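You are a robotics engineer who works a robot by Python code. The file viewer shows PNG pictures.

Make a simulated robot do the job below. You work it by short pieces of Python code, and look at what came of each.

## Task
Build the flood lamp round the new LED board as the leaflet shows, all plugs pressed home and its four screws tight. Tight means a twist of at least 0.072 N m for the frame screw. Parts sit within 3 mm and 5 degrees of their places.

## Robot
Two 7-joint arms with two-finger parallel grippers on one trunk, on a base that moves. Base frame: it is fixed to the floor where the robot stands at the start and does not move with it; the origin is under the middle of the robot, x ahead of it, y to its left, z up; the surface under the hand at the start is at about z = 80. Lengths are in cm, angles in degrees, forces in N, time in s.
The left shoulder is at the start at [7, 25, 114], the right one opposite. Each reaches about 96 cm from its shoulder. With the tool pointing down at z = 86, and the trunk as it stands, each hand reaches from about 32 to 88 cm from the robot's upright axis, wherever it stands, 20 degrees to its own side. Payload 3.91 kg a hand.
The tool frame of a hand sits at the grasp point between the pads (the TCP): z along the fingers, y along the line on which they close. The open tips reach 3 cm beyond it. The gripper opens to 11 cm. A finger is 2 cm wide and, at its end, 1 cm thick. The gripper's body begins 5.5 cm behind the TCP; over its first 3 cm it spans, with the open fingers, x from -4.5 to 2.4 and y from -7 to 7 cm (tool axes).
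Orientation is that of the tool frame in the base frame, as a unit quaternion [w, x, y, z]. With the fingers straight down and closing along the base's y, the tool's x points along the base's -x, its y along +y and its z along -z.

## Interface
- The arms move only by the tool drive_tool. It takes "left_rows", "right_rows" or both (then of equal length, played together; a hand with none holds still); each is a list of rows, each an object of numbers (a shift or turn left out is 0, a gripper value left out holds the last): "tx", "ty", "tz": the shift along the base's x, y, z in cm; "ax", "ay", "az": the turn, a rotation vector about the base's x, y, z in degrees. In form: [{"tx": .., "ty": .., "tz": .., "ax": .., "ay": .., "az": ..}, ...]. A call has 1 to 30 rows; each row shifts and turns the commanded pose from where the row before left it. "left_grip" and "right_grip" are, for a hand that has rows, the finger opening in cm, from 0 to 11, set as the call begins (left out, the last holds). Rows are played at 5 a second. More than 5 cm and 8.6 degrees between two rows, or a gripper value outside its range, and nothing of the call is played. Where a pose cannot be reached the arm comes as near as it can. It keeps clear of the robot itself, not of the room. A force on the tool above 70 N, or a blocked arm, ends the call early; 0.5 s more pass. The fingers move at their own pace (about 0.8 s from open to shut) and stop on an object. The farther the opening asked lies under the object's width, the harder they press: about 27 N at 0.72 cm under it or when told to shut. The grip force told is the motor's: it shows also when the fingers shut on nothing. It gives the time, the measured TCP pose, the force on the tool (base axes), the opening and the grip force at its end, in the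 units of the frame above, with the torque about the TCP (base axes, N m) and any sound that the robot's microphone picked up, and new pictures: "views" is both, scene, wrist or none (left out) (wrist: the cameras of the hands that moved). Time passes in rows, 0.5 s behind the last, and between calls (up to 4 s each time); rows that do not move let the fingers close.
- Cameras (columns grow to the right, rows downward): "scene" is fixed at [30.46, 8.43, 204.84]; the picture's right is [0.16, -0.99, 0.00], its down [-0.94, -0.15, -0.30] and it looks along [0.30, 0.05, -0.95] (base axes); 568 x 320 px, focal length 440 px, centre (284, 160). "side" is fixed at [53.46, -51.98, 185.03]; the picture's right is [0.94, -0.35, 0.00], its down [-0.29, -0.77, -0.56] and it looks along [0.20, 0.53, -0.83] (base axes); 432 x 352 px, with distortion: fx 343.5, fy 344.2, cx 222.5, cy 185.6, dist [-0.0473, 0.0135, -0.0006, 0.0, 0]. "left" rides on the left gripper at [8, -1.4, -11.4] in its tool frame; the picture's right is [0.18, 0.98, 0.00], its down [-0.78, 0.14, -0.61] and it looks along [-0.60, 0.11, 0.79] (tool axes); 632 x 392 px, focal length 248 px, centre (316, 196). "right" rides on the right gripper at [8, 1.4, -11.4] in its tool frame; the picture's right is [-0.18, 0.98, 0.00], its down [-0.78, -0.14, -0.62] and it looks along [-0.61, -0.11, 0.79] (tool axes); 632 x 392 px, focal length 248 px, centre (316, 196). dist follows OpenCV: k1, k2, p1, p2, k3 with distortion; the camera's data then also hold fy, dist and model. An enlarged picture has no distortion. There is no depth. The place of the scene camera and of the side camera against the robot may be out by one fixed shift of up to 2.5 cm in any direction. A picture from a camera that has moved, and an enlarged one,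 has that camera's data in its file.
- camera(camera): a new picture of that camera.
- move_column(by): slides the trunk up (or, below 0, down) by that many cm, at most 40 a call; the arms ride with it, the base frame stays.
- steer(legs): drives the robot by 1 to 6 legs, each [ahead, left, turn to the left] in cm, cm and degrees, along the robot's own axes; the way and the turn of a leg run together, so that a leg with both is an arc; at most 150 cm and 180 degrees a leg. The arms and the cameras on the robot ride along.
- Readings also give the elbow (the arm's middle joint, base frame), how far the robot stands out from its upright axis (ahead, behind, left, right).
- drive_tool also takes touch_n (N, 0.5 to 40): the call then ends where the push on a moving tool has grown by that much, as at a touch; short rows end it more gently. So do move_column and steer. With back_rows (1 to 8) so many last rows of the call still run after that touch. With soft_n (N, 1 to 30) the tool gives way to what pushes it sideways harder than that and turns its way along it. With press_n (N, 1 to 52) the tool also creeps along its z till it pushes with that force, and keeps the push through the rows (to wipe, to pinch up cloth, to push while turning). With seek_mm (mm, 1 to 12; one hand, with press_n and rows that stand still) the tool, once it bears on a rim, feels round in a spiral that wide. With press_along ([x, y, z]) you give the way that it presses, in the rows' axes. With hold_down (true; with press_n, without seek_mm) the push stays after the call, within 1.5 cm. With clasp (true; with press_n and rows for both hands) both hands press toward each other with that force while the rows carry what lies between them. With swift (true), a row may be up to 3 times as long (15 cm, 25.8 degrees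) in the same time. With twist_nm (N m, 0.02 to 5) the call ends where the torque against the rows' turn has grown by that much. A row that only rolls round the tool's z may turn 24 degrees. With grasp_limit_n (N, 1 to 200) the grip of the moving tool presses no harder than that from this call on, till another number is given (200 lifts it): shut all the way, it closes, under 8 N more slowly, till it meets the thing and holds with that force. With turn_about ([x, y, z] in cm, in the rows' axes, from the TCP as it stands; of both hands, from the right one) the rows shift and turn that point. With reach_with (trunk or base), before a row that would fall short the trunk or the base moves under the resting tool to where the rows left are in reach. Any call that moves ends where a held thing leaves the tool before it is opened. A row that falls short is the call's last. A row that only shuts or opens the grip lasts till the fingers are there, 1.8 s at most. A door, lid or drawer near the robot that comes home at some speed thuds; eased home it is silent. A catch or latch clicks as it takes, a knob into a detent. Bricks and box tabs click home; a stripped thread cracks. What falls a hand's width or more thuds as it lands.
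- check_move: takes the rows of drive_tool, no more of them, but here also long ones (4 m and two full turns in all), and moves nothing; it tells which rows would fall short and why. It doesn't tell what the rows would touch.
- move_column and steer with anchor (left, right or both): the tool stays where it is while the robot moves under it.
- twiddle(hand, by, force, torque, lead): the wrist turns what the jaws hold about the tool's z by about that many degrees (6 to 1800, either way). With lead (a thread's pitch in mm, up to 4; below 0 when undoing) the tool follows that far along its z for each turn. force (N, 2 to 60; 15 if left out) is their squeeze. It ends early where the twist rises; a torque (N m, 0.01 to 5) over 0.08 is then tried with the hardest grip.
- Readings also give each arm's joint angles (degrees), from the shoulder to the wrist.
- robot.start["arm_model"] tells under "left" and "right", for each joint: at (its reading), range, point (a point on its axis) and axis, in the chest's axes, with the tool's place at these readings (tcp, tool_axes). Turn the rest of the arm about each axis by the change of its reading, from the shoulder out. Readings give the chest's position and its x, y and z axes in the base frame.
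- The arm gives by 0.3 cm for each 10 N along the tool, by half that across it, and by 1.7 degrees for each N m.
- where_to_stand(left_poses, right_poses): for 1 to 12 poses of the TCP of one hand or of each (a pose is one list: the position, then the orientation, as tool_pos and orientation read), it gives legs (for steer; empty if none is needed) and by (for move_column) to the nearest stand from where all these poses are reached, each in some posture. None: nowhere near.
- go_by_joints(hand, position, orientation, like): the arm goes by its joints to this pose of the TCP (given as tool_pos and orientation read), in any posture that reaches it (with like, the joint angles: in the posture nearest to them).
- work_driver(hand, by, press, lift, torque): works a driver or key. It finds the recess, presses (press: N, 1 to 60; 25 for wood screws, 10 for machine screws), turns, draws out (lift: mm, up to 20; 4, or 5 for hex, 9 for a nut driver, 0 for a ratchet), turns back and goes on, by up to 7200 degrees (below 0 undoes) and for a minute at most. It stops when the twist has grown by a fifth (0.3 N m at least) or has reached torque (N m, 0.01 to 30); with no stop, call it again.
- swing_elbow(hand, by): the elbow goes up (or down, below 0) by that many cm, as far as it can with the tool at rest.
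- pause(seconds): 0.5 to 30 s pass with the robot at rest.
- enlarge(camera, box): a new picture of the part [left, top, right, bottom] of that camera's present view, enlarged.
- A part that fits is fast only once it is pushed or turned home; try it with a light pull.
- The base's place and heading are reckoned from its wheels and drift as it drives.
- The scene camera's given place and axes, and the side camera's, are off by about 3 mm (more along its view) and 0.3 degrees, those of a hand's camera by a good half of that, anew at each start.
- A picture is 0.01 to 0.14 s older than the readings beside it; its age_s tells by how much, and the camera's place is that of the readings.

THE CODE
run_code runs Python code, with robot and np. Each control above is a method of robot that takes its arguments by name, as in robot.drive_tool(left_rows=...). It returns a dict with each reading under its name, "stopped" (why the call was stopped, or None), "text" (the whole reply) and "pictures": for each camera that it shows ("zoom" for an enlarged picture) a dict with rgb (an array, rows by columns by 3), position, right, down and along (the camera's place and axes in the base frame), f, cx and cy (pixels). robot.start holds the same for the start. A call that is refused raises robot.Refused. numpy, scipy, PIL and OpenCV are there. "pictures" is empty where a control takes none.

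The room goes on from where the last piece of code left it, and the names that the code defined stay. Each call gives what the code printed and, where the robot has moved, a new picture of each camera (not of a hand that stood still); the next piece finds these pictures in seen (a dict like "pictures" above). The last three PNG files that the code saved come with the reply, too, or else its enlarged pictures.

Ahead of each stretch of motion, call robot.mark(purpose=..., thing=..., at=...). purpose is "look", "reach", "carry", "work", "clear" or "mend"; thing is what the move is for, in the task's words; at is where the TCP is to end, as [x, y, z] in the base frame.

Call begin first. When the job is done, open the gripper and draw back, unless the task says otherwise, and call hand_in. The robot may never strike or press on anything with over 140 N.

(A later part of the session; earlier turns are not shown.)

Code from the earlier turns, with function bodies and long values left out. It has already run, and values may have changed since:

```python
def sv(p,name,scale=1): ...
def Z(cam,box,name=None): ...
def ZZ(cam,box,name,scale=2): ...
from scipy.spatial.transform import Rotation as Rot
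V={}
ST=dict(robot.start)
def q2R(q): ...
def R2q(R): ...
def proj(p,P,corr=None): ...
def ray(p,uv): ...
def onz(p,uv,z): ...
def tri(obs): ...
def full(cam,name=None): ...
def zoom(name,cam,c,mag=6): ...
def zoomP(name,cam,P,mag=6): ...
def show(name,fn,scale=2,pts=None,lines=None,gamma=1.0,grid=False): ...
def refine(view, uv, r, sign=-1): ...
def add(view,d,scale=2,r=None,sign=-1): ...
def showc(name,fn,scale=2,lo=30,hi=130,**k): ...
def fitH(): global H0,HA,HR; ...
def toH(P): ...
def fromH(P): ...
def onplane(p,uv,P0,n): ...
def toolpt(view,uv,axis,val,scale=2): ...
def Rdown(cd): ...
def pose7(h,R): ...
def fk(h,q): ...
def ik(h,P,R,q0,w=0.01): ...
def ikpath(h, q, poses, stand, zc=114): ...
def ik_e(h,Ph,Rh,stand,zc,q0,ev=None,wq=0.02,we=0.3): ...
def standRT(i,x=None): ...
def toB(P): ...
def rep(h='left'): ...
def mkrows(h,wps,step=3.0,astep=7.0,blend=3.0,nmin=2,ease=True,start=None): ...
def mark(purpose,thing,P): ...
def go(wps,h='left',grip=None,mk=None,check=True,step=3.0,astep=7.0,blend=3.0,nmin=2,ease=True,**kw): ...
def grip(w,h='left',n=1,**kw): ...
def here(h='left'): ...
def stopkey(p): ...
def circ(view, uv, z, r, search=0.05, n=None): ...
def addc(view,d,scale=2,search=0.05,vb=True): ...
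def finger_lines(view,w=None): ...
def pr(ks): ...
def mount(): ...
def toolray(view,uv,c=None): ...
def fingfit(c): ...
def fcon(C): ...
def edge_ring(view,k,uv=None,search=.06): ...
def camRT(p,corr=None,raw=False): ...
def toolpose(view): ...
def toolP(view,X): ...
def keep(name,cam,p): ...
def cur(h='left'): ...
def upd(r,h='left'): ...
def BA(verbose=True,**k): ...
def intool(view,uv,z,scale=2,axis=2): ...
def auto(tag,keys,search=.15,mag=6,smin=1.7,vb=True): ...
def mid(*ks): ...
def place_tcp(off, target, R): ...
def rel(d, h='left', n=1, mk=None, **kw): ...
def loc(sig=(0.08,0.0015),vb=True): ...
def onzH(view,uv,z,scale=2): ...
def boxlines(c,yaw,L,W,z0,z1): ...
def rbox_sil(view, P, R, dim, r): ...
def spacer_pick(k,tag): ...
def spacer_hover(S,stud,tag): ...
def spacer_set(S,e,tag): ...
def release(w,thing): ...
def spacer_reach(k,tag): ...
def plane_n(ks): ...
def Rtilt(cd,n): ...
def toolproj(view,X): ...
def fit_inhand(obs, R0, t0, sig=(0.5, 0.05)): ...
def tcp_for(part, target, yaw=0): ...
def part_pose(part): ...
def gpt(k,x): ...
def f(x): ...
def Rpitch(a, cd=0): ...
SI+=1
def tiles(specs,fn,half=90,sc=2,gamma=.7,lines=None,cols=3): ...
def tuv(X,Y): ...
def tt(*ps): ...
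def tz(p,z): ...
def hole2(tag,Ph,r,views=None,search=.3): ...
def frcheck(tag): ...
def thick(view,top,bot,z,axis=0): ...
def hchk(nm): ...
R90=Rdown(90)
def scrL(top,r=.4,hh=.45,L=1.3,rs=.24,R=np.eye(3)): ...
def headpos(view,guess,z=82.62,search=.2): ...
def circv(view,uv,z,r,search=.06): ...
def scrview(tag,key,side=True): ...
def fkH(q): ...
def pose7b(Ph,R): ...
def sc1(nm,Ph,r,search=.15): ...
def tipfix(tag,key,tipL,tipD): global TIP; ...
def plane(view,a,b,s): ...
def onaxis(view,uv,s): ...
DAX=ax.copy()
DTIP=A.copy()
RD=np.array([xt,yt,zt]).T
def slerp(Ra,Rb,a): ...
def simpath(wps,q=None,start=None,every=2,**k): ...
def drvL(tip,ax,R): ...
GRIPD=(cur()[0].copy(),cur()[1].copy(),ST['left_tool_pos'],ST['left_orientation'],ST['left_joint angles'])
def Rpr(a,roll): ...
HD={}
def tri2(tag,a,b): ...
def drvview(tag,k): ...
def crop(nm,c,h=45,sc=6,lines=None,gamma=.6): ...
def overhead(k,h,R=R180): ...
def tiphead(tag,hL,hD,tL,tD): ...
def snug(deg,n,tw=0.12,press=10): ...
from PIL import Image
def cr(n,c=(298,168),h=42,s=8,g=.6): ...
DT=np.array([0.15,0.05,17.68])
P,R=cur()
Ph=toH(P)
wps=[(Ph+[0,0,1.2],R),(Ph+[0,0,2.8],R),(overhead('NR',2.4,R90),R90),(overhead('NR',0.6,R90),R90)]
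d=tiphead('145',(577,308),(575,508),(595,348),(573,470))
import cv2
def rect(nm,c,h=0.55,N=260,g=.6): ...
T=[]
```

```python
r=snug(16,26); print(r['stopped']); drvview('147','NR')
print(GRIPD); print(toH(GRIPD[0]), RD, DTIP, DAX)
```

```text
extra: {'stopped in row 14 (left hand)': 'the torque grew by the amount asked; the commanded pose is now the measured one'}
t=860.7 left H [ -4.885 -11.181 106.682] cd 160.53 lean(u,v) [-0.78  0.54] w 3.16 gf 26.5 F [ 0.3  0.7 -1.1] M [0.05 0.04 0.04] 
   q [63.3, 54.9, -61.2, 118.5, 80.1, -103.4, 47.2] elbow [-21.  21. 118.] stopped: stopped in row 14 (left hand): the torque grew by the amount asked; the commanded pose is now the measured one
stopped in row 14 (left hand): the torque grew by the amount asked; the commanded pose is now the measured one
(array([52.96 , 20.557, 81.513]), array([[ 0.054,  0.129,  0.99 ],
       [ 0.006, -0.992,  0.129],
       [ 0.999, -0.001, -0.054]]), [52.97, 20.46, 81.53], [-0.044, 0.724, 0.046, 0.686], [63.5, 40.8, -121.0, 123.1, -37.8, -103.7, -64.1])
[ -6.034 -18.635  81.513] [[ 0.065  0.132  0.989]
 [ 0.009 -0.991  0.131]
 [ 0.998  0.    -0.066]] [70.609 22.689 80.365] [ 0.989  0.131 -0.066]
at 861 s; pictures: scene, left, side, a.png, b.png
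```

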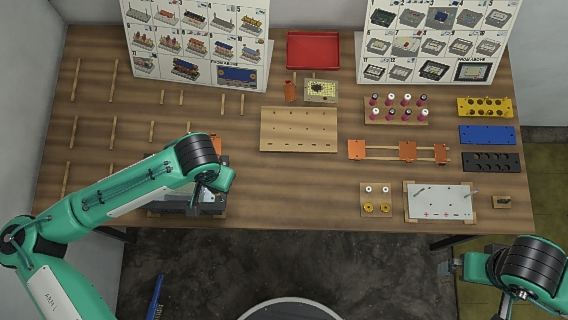

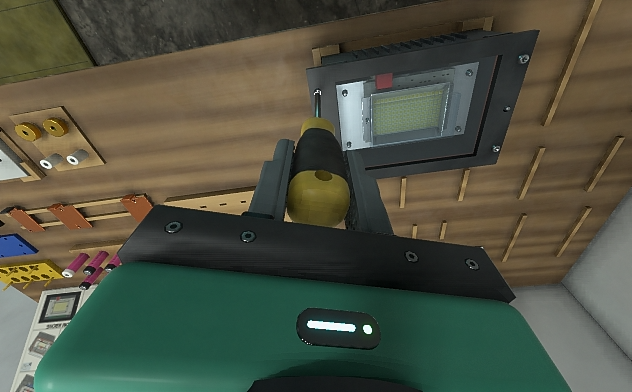

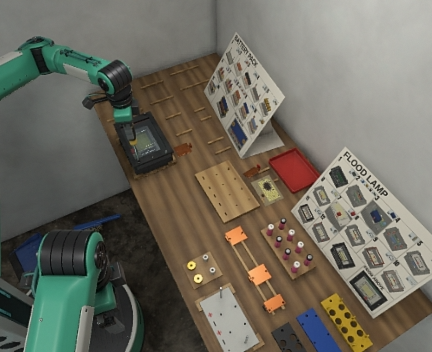

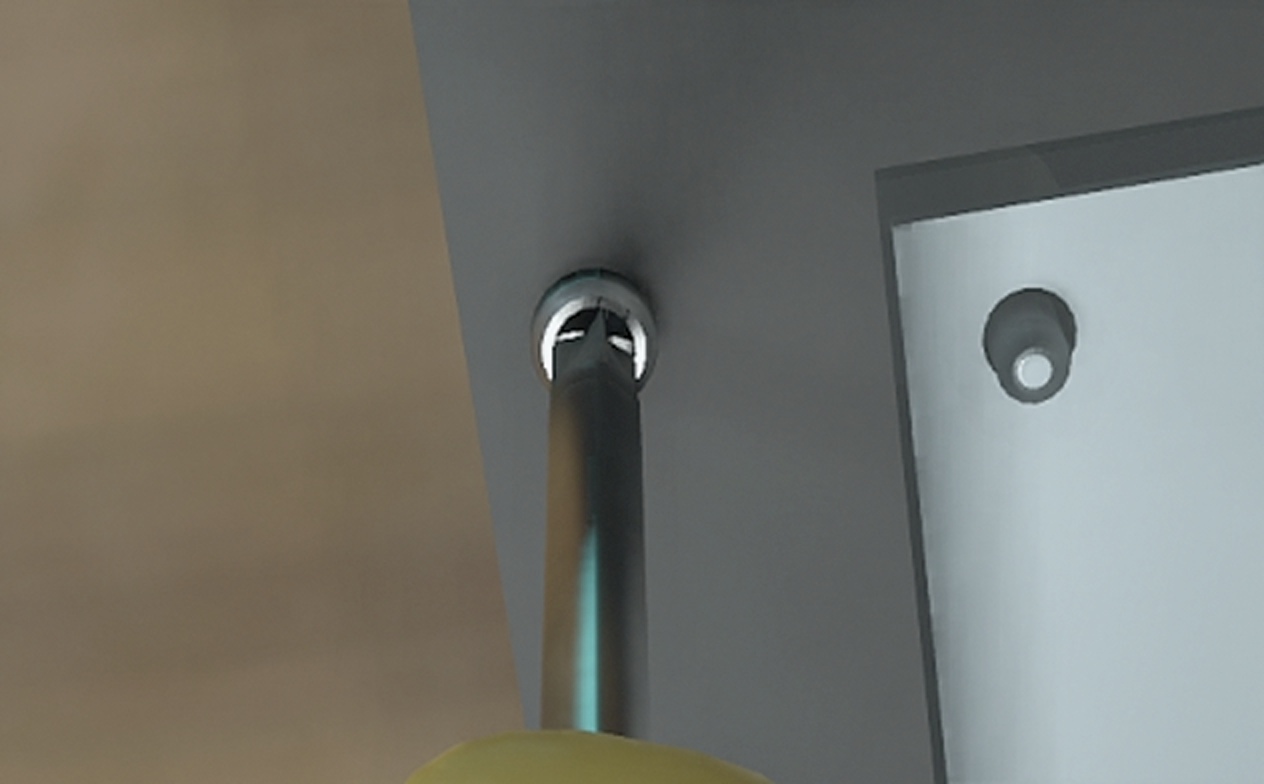

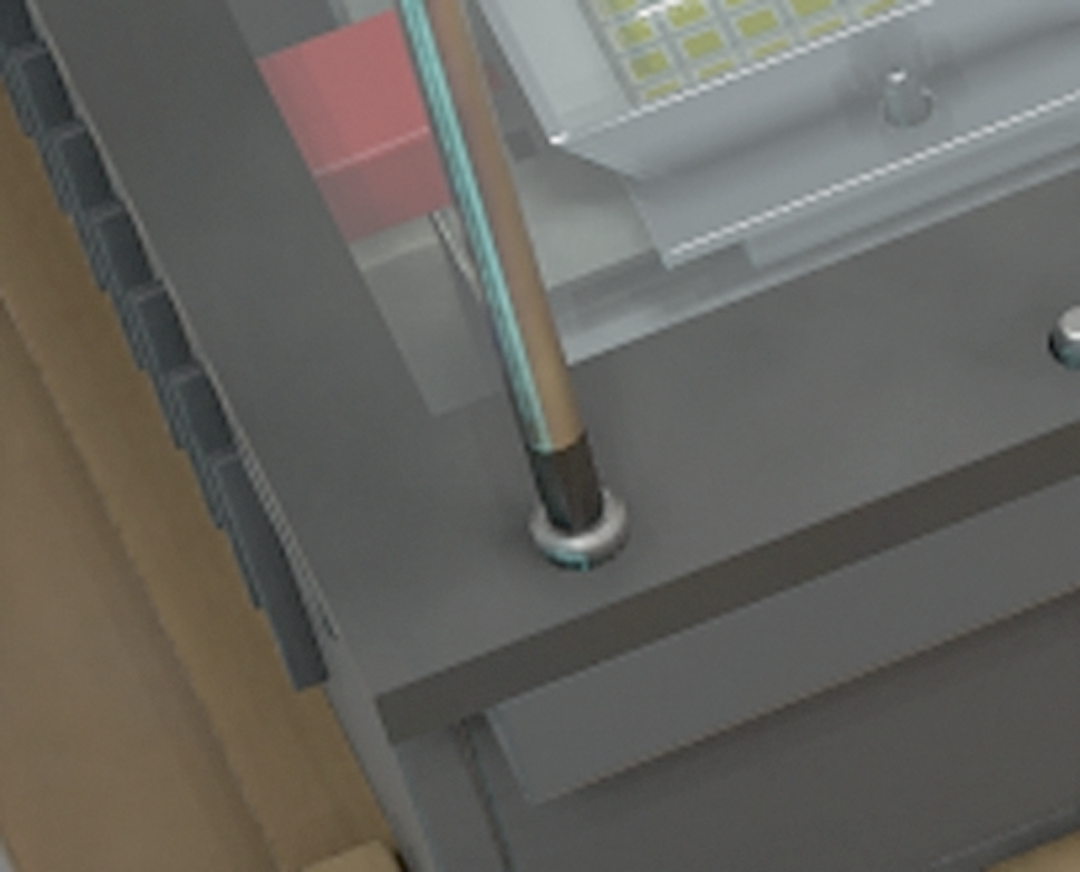

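```python
P,R=cur(); Ph=toH(P)
wB=[(Ph+[0,0,2.5],R),((-3.5,-12.8,111),Rpr(84,135)),((1,-18,107.5),Rpr(55,78)),((-2,-19,101),Rpr(22,25)),((-6.3,-18.65,95.6),RD)]
q=simpath(wB,step=3.0,astep=7.6,blend=2.0)
rows=mkrows('left',[(fromH(w[0]),w[1]) for w in wB],step=3.0,astep=7.6,blend=2.0); Rb=standRT(SI)[0]
print(len(rows), max(np.linalg.norm([w['ax'],w['ay'],w['az']]) for w in rows))
for w in rows:
    P=P+Rb@[w['tx'],w['ty'],w['tz']]; R=Rot.from_rotvec(Rb@np.radians([w['ax'],w['ay'],w['az']])).as_matrix()@R
    print(toH(P+R@DT).round(1),end=' ')
```

```text
0 [ -4.9 -11.2 108.1] [  65.   55.  -60.  118.   82. -105.   47.] 0.0 el [-21.  21. 118.] wr [ -5. -11. 127.] low [ -0.4 -12.8 113.6]
2 [ -4.2 -11.9 110. ] [  68.   54.  -60.  119.   81. -106.   36.] 0.0 el [-20.  20. 119.] wr [ -5. -12. 129.] low [-10.2 -16.7 115.2]
4 [ -3.2 -13.1 110.6] [  69.   52.  -61.  119.   78. -104.   23.] 0.0 el [-19.  20. 119.] wr [ -5. -13. 130.] low [-10.5 -16.3 115.3]
6 [ -2.4 -14.1 110.1] [  70.   51.  -64.  121.   71. -103.   12.] 0.0 el [-19.  19. 119.] wr [ -7. -15. 129.] low [-10.7 -15.9 113.8]
8 [ -1.3 -15.3 109.3] [  71.   50.  -68.  122.   63. -101.    1.] 0.0 el [-18.  18. 119.] wr [ -8. -16. 127.] low [-10.2 -15.5 112. ]
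10 [ -0.3 -16.5 108.5] [ 71.  50. -72. 123.  55. -97. -10.] 0.0 el [-18.  18. 119.] wr [ -9. -17. 125.] low [ -8.8 -19.7 110.2]
12 [  0.4 -17.5 107.6] [ 71.  50. -76. 125.  47. -91. -20.] 0.0 el [-18.  18. 119.] wr [-10. -18. 123.] low [ -8.7 -18.9 108.1]
14 [  0.4 -18.2 106.3] [ 72.  49. -81. 127.  37. -91. -28.] 0.0 el [-18.  18. 119.] wr [-12. -19. 121.] low [ -8.8 -18.  105.6]
16 [ -0.3 -18.4 104.7] [ 72.  48. -89. 129.  24. -92. -34.] 0.0 el [-17.  17. 119.] wr [-15. -20. 117.] low [ -9.2 -16.8 103.1]
18 [ -1.  -18.7 103.2] [ 72.  48. -96. 130.  11. -92. -40.] 0.0 el [-17.  17. 118.] wr [-17. -20. 114.] low [ -9.3 -15.5 100.8]
20 [ -1.7 -18.9 101.7] [  72.   47. -104.  131.   -2.  -91.  -47.] 0.0 el [-17.  17. 118.] wr [-19. -19. 110.] low [ -9.2 -14.1  99. ]
22 [ -3.2 -18.9  99.5] [  70.   45. -112.  130.  -16.  -95.  -53.] 0.0 el [-17.  16. 117.] wr [-21. -19. 105.] low [ -9.8 -20.4  96.8]
24 [ -5.3 -18.7  96.9] [  68.   42. -121.  127.  -29. -102.  -59.] 0.0 el [-16.  14. 115.] wr [-24. -19. 100.] low [-11.4 -19.3  93. ]
26 [ -6.3 -18.6  95.6] [  67.   40. -125.  124.  -35. -105.  -62.] 0.0 el [-16.  13. 114.] wr [-25. -19.  97.] low [-12.1 -18.6  91.3]
every row is in reach
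27 7.391097656898135
[ -5.2 -10.9  90.5] [ -4.5 -11.2  91.8] [ -3.6 -11.6  92.4] [ -2.5 -12.2  92.8] [ -1.3 -12.9  93. ] [  0.  -12.9  93.1] [  1.5 -13.1  92.9] [  3.1 -13.5  92.8] [  4.7 -14.   92.7] [  6.2 -14.7  92.7] [  7.7 -15.4  92.8] [  9.1 -16.3  92.8] [ 10.3 -17.2  92.9] [ 11.2 -17.5  92.9] [ 12.  -17.3  93. ] [ 12.6 -17.2  93.1] [ 13.1 -17.2  93.2] [ 13.5 -17.3  93.5] [ 13.9 -17.5  93.7] [ 14.2 -17.9  94. ] [ 14.3 -18.4  94.3] [ 14.3 -18.9  94.6] [ 13.7 -18.7  94.5] [ 13.1 -18.6  94.5] [ 12.3 -18.6  94.6] [ 11.6 -18.7  94.6] [ 11.4 -18.8  94.6]
at 861 s; pictures: scene, side
```

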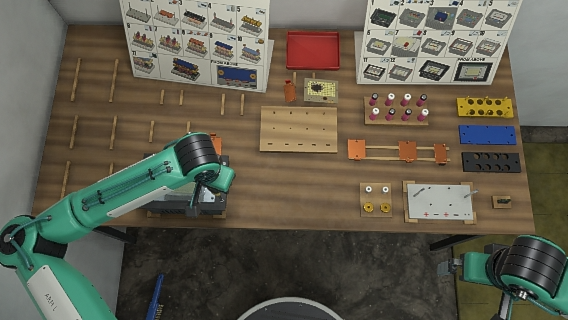

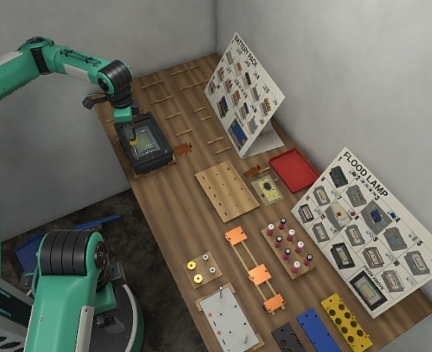

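```python
r=go(wB,mk=('carry','screwdriver'),step=3.0,astep=7.6,blend=2.0)
P,R=cur(); print('tip',toH(P+R@DT).round(2),'R vs RD',np.degrees(Rot.from_matrix(R@RD.T).as_rotvec()).round(2))
zoomP('D148','side',fromH([3,-15,84]),4); show('D148','a.png',2.5,gamma=.7)
```

```text
t=866.7 left H [ -6.309 -18.593  95.652] cd 0.70 lean(u,v) [57.15 -0.17] w 3.16 gf 26.6 F [-0.3  0.8 -0.6] M [-0.04  0.04  0.  ] 
   q [61.4, 41.9, -118.5, 123.9, -38.2, -102.8, -65.8] elbow [-18.  14. 113.] stopped: None
tip [ 11.34 -18.7   94.56] R vs RD [-0.09  0.25  0.15]
at 867 s; pictures: scene, left, side, a.png
```

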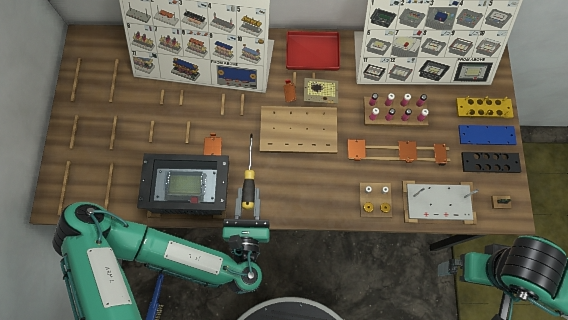

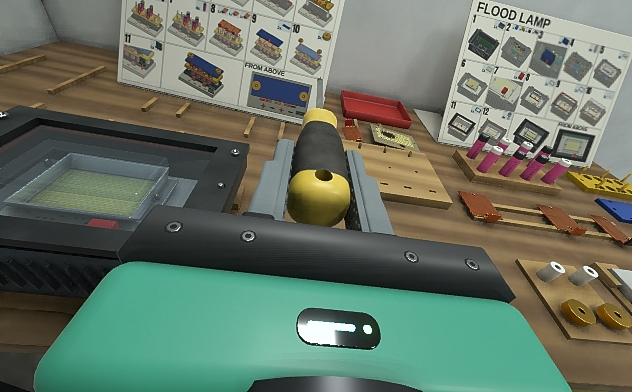

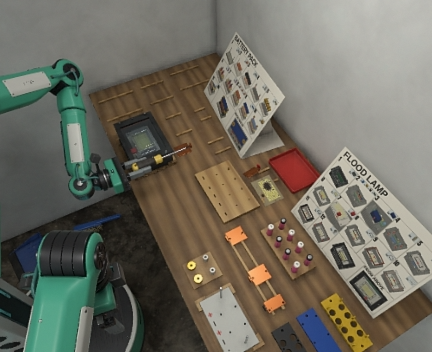

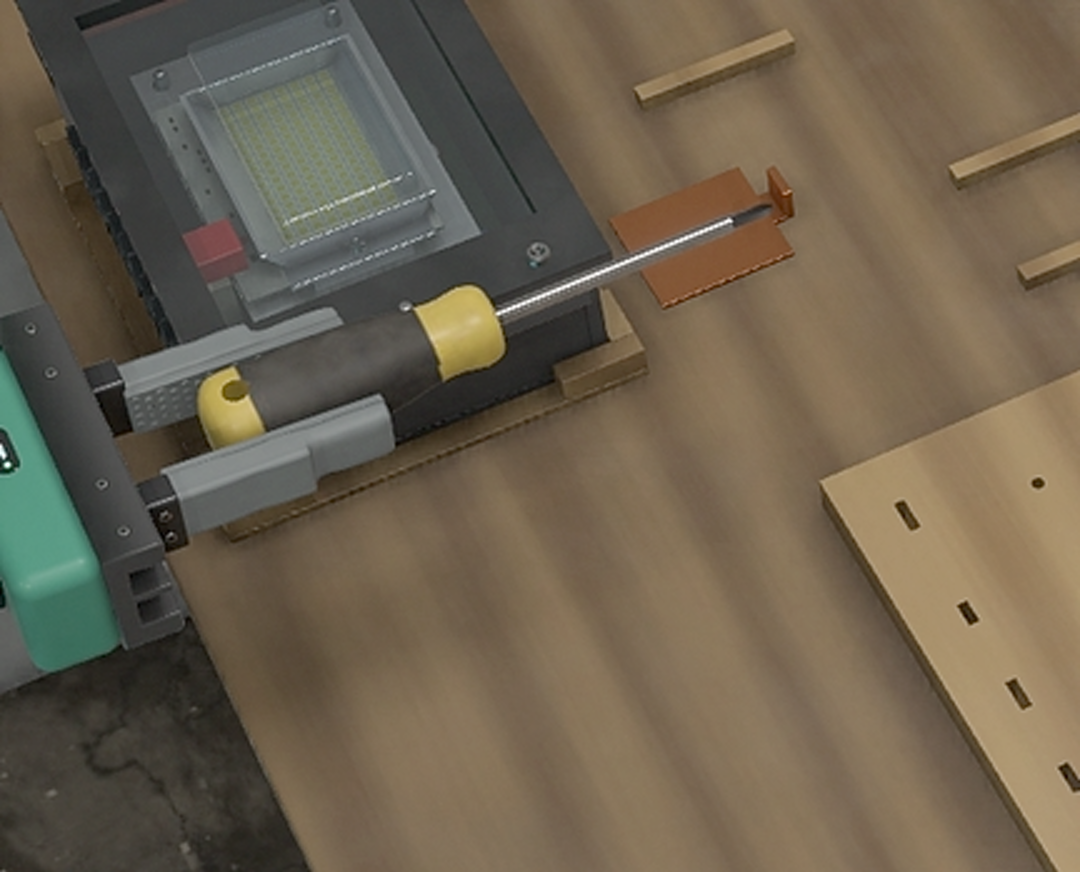

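```python
mark('carry','screwdriver',cur()[0]+[0,0,-14.2])
r=robot.move_column(by=-13.0); upd(r)
P,R=cur(); dz=toH(P)[2]-81.25; print('dz',dz)
if 0.5<dz<2.2 and r['stopped'] is None:
    r=rel([[0,0,-dz]],n=[8],touch_n=2.5)
P,R=cur(); print('tip',toH(P+R@DT).round(2))
zoomP('D149','side',fromH([1,-18,81]),5); show('D149','a.png',2.5,gamma=.7)
```

```text
t=868.9 left H [ -6.439 -18.537  82.697] cd 1.21 lean(u,v) [57.16 -0.15] w 3.16 gf 26.4 F [-0.5 -0.3  0.4] M [-0.01  0.05 -0.01] 
   q [60.8, 42.0, -118.0, 123.7, -38.7, -102.6, -66.0] elbow [-18.  14. 100.] stopped: None
dz 1.4474120015356533
  extra: {'stopped in row 8 (left hand)': "the force on the tool changed by as much as was asked; the commanded pose now lies on the row's line, as far along as the tool got"}
t=871.3 left H [ -6.473 -18.619  81.349] cd 0.86 lean(u,v) [57.16 -0.21] w 3.16 gf 26.1 F [-0.3  0.2 -0.8] M [-0.01  0.02 -0.03] 
   q [57.4, 42.3, -115.5, 122.0, -40.7, -101.0, -66.6] elbow [-19.  15.  98.] stopped: stopped in row 8 (left hand): the force on the tool changed by as much as was asked; the commanded pose now lies on the row's line, as far along as the tool got
tip [ 11.17 -18.74  80.28]
at 871 s; pictures: scene, right, left, side, a.png
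```

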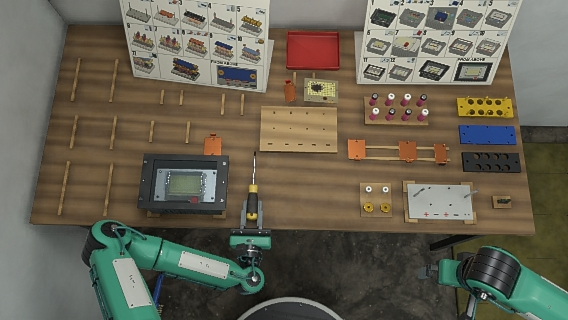

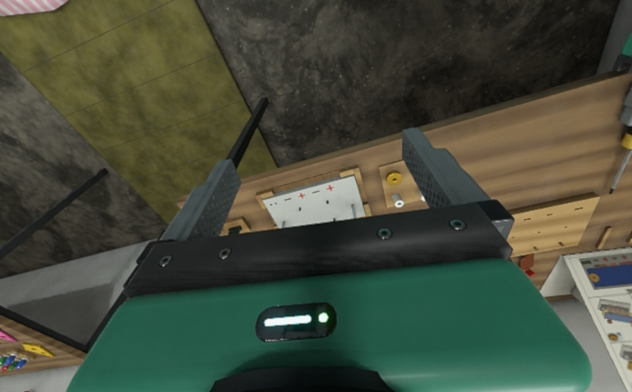

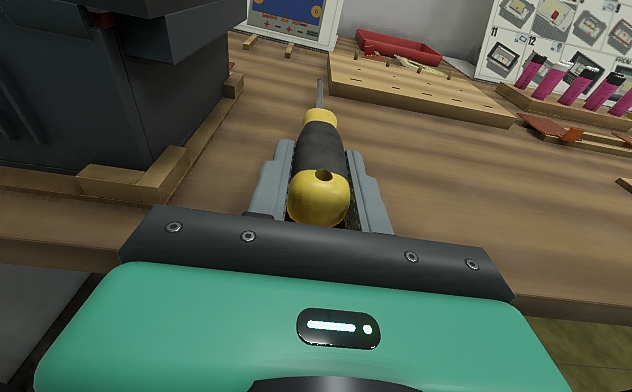

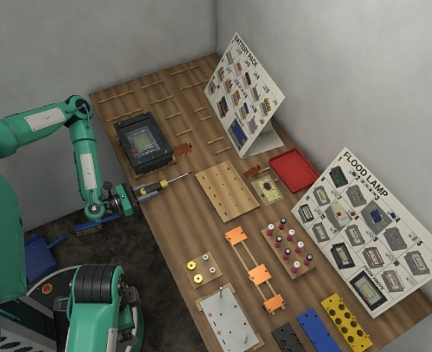

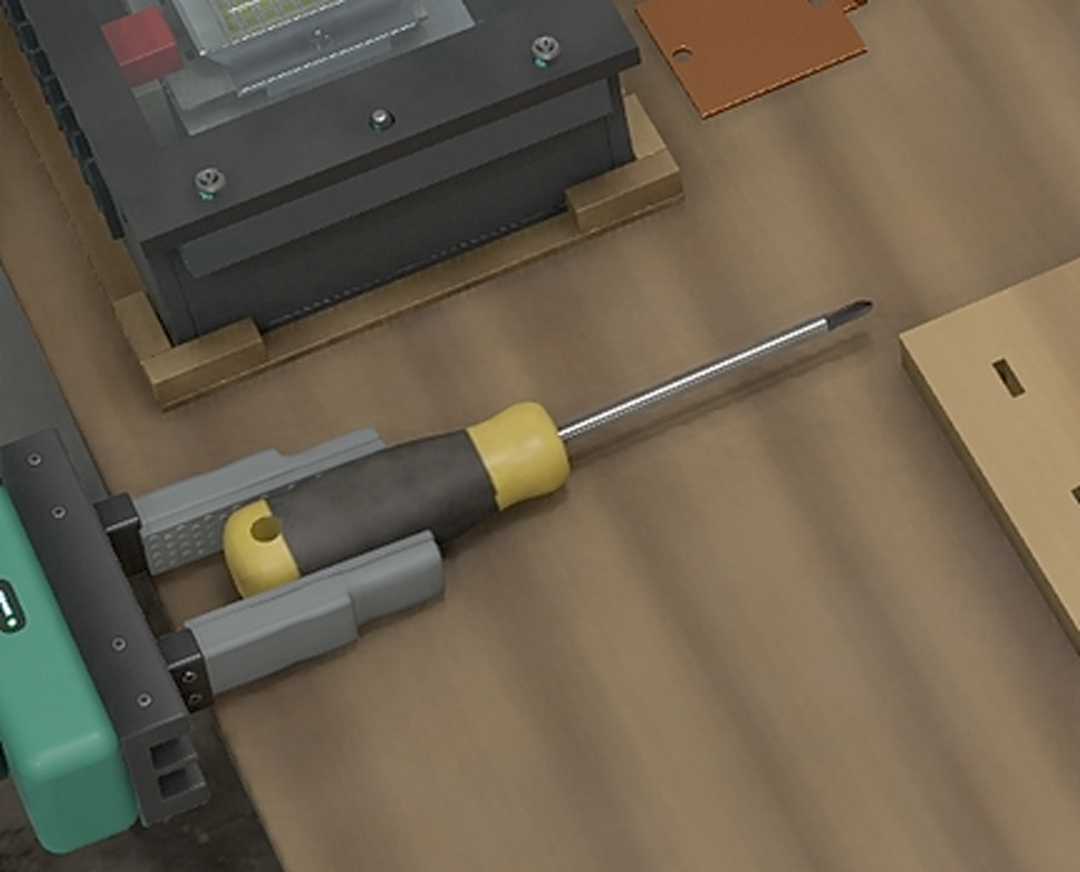

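```python
r=release(5.4,'screwdriver')
zoomP('D150','side',fromH([1,-18,81]),5); show('D150','a.png',2.5,gamma=.7)
```

```text
extra: {'left_mean force': [0.2, 0.19, -0.36], 'right_mean force': [-0.03, -0.33, 0.13]}
t=871.9 left H [ -6.459 -18.581  81.408] cd 0.89 lean(u,v) [57.16 -0.29] w 5.45 gf 0.0 F [-1.1  0.2 -0.7] M [0.   0.01 0.02] 
   q [57.5, 42.4, -115.5, 122.0, -40.6, -100.8, -66.6] elbow [-19.  15.  98.] stopped: None
at 872 s; pictures: scene, left, side, a.png
```

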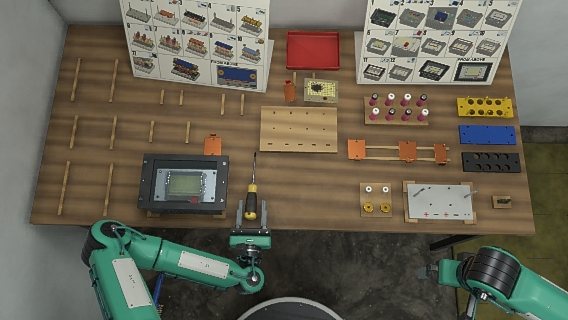

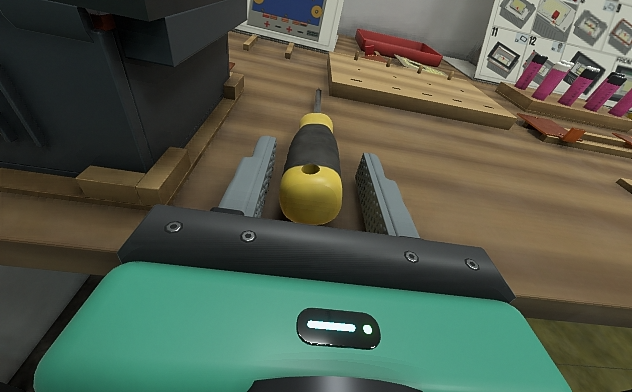

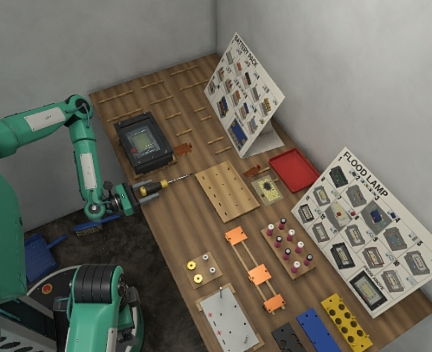

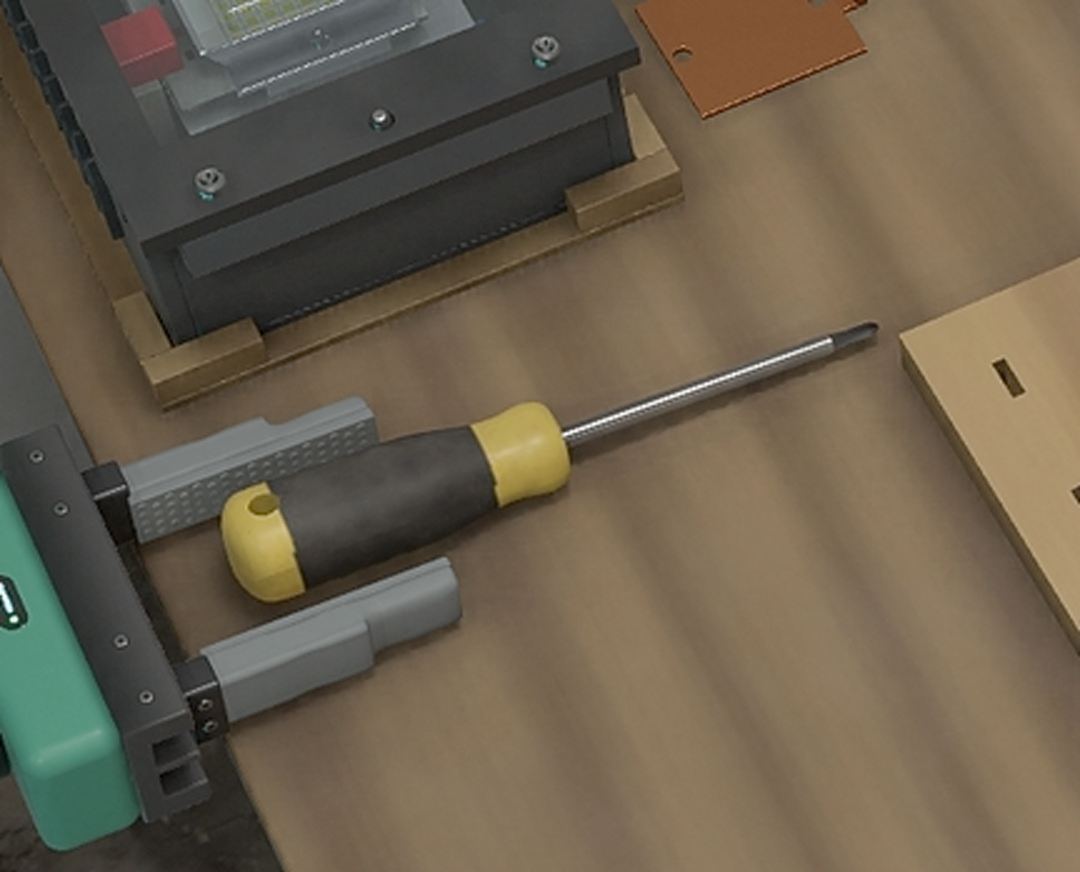

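```python
Ph=toH(cur()[0])
wE=[(Ph+[-1.5,0.1,4.0],None),((-13,-18.6,95),None)]
simpath(wE,step=2.5,blend=2.0)
r=go(wE,mk=('clear','screwdriver'),step=2.5,blend=2.0)
zoomP('D151','side',fromH([1,-18,81]),5); show('D151','a.png',2.5,gamma=.7)
zoomP('S151','scene',fromH([0,0,88]),5); show('S151','b.png',2,gamma=.7)
```

```text
0 [ -6.8 -18.6  82.4] [  49.   36. -118.  105.  -45.  -98.  -56.] 0.0 el [-20.  11. 105.] wr [-26. -18.  84.] low [-12.6 -18.5  78. ]
2 [ -8.3 -18.5  86.1] [  51.   39. -118.  112.  -45. -101.  -60.] 0.0 el [-20.  13. 106.] wr [-27. -18.  87.] low [-14.1 -18.5  81.8]
4 [-10.2 -18.5  89.7] [  52.   40. -118.  119.  -45. -104.  -64.] 0.0 el [-20.  14. 107.] wr [-29. -18.  91.] low [-16.  -18.5  85.3]
6 [-12.1 -18.6  93.2] [  53.   41. -119.  126.  -46. -108.  -68.] 0.0 el [-20.  14. 108.] wr [-31. -18.  95.] low [-17.9 -18.6  88.9]
8 [-13.  -18.6  95. ] [  53.   42. -118.  129.  -47. -109.  -71.] 0.0 el [-20.  15. 108.] wr [-32. -19.  96.] low [-18.8 -18.6  90.7]
left hand would fall short: row 9 (row 9: joint 4 at its end (1 is at the shoulder); short by 0.7 cm and 0.0 degrees; the last pose is in reach with the trunk moved by 5.0 cm; with reach_with the robot looks for a place from which the rows are in reach)
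CHECK: left hand would fall short: row 9 (row 9: joint 4 at its end (1 is at the shoulder); short by 0.7 cm and 0.0 degrees; the last pose is in reach with the trunk moved by 5.0 cm; with reach_with the robot looks for a place from which the rows are in reach)
at 872 s; pictures: scene, side, a.png, b.png
```

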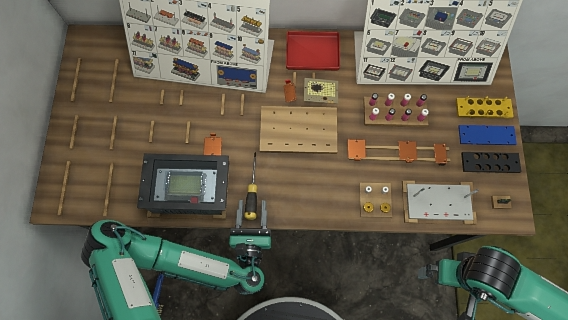

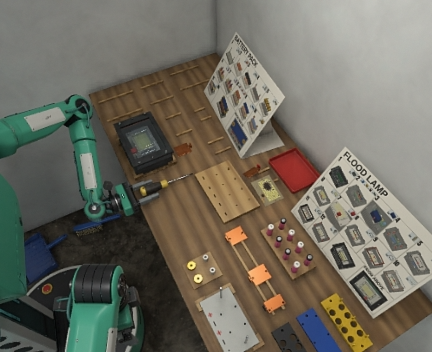

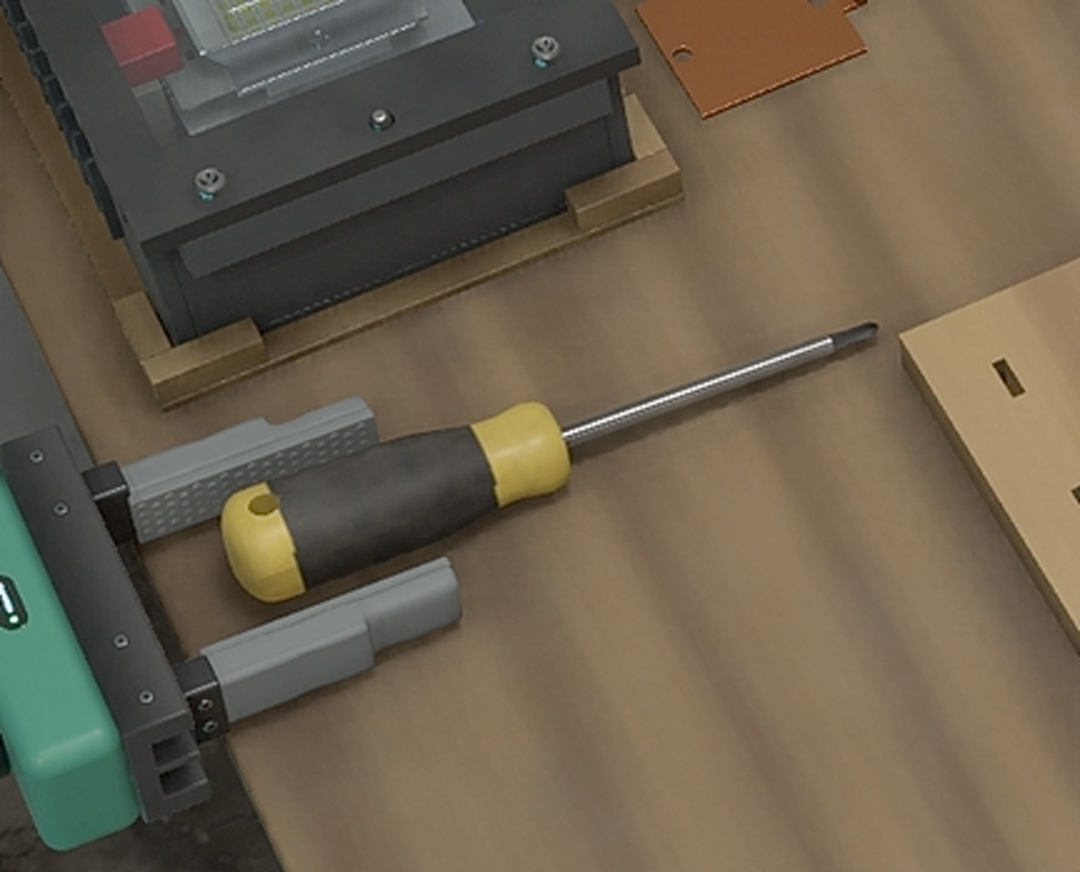

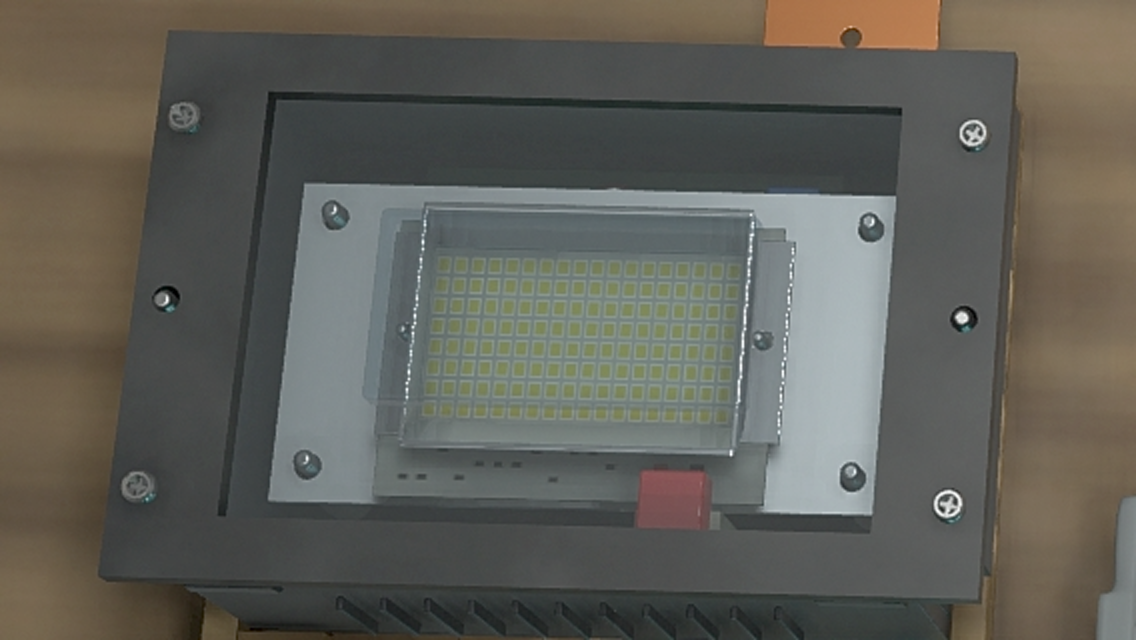

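```python
ZC=float(ST['chest position'][2]) if 'chest position' in ST else 114.8
Ph=toH(cur()[0])
wE=[(Ph+[-1.2,0.1,4.0],None),((-10.5,-21,96),None)]
r=go(wE,mk=('clear','screwdriver'),step=2.5,blend=2.0)
zoomP('D152','side',fromH([1,-18,81]),5); show('D152','a.png',2.5,gamma=.7)
full('scene','S152f')
a=robot.start['pictures']['scene']['rgb']; b=V['S152f']['rgb']
Image.fromarray(np.vstack([a,b])).resize((1136,1280),Image.BICUBIC).save('b.png')
```

```text
t=874.2 left H [-10.565 -21.014  95.872] cd 0.50 lean(u,v) [57.16 -0.31] w 5.45 gf 0.1 F [-0.4 -0.1 -0.1] M [ 0.01 -0.    0.01] 
   q [48.9, 42.8, -91.5, 142.0, -39.3, -105.4, -94.4] elbow [-21.  15.  95.] stopped: None
at 874 s; pictures: scene, left, side, a.png, b.png
```

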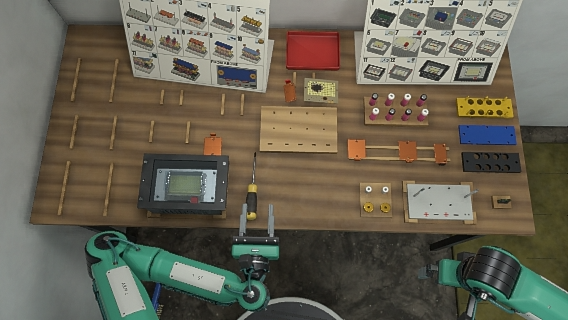

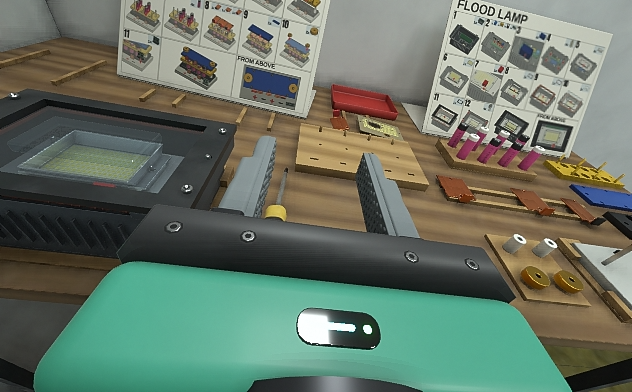

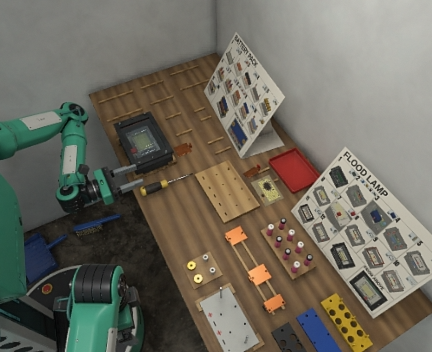

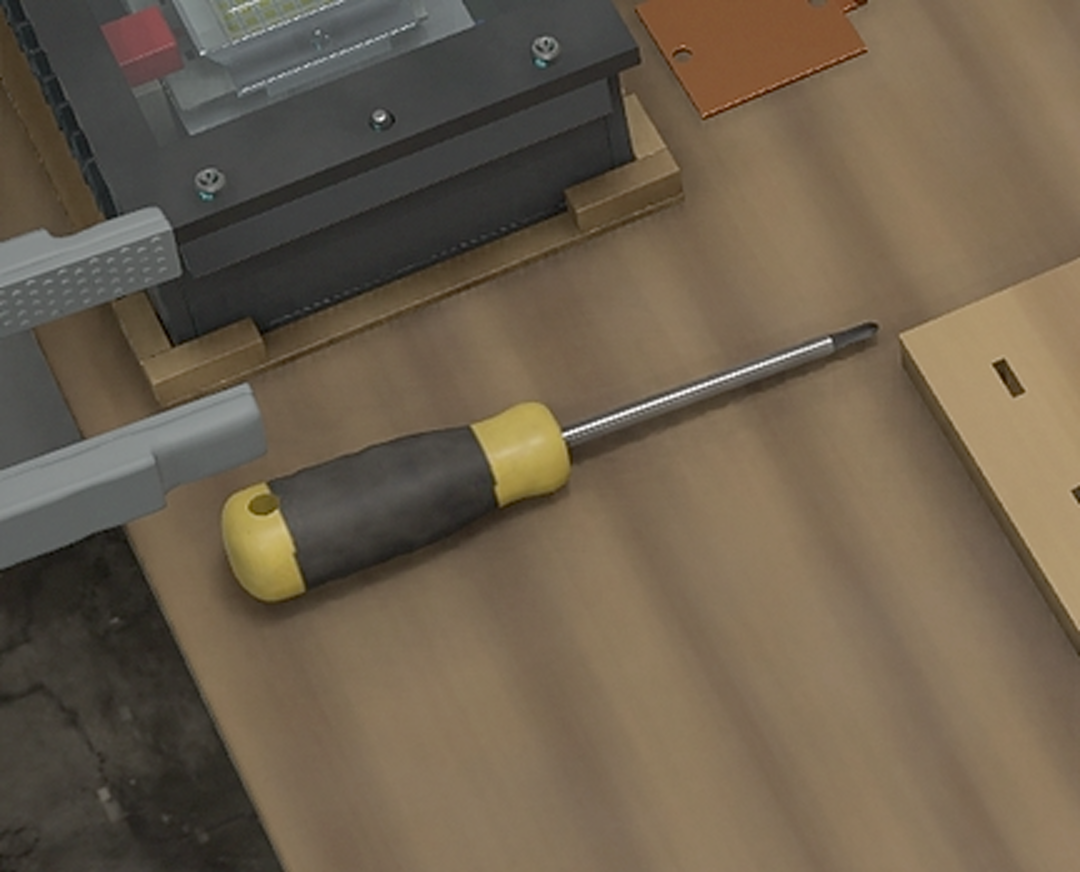

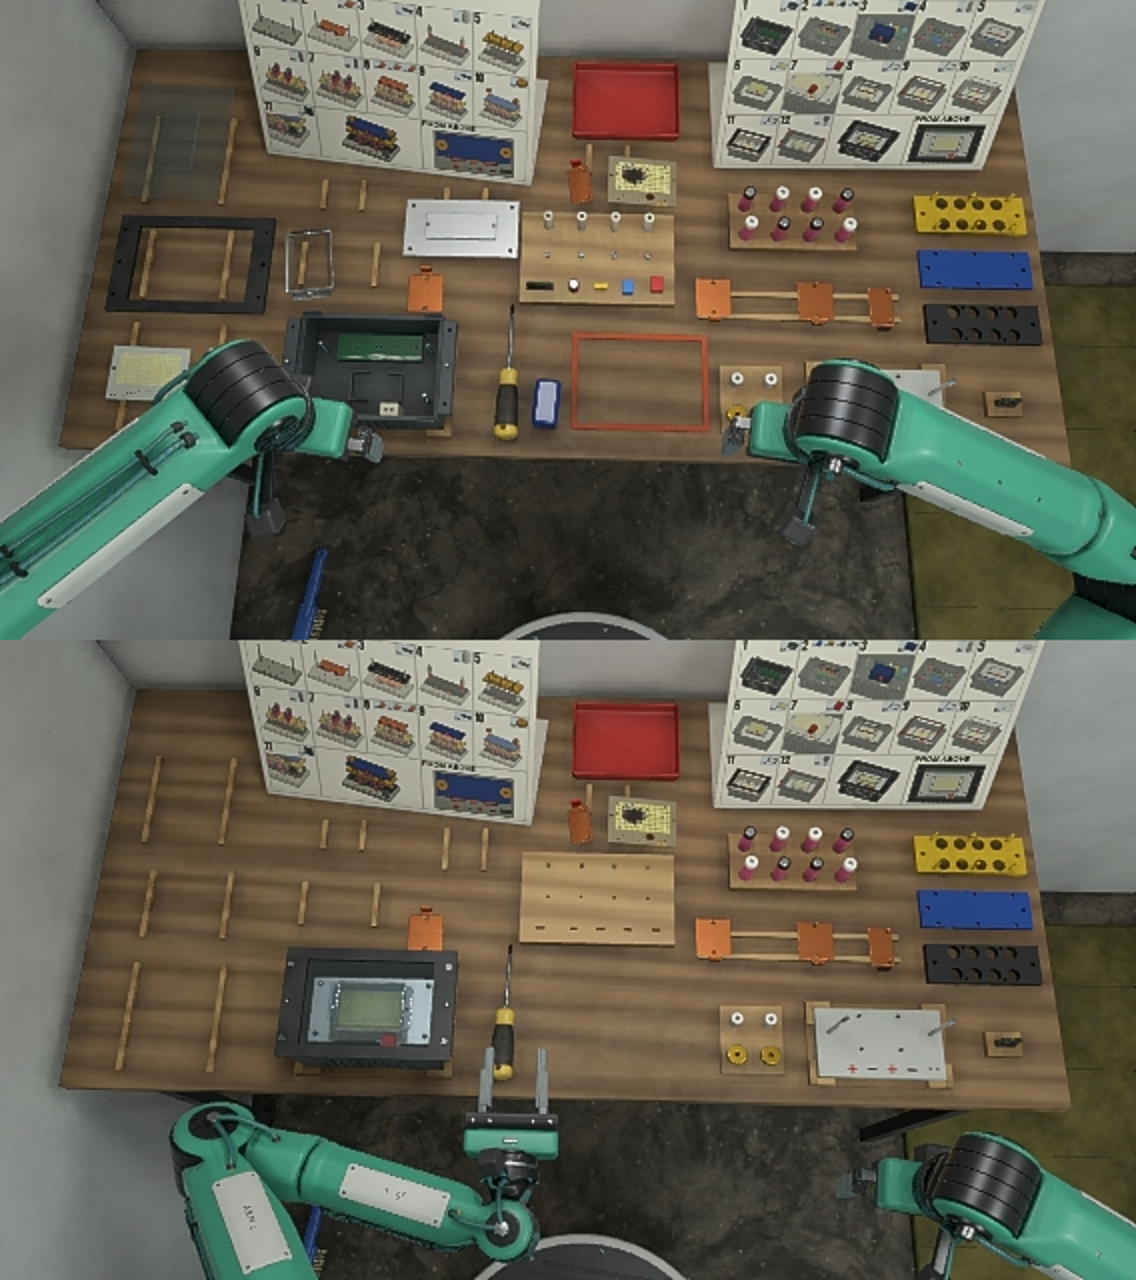

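```python
zoom('D153a','side',(360,235),2.6); show('D153a','a.png',3,gamma=.9)
zoom('S153a','scene',(452,66),7); show('S153a','b.png',2,gamma=.8)
zoomP('S153b','scene',fromH([0,0,88]),5); show('S153b','c.png',2,gamma=.7)
```

```text
at 874 s; pictures: a.png, b.png, c.png
```

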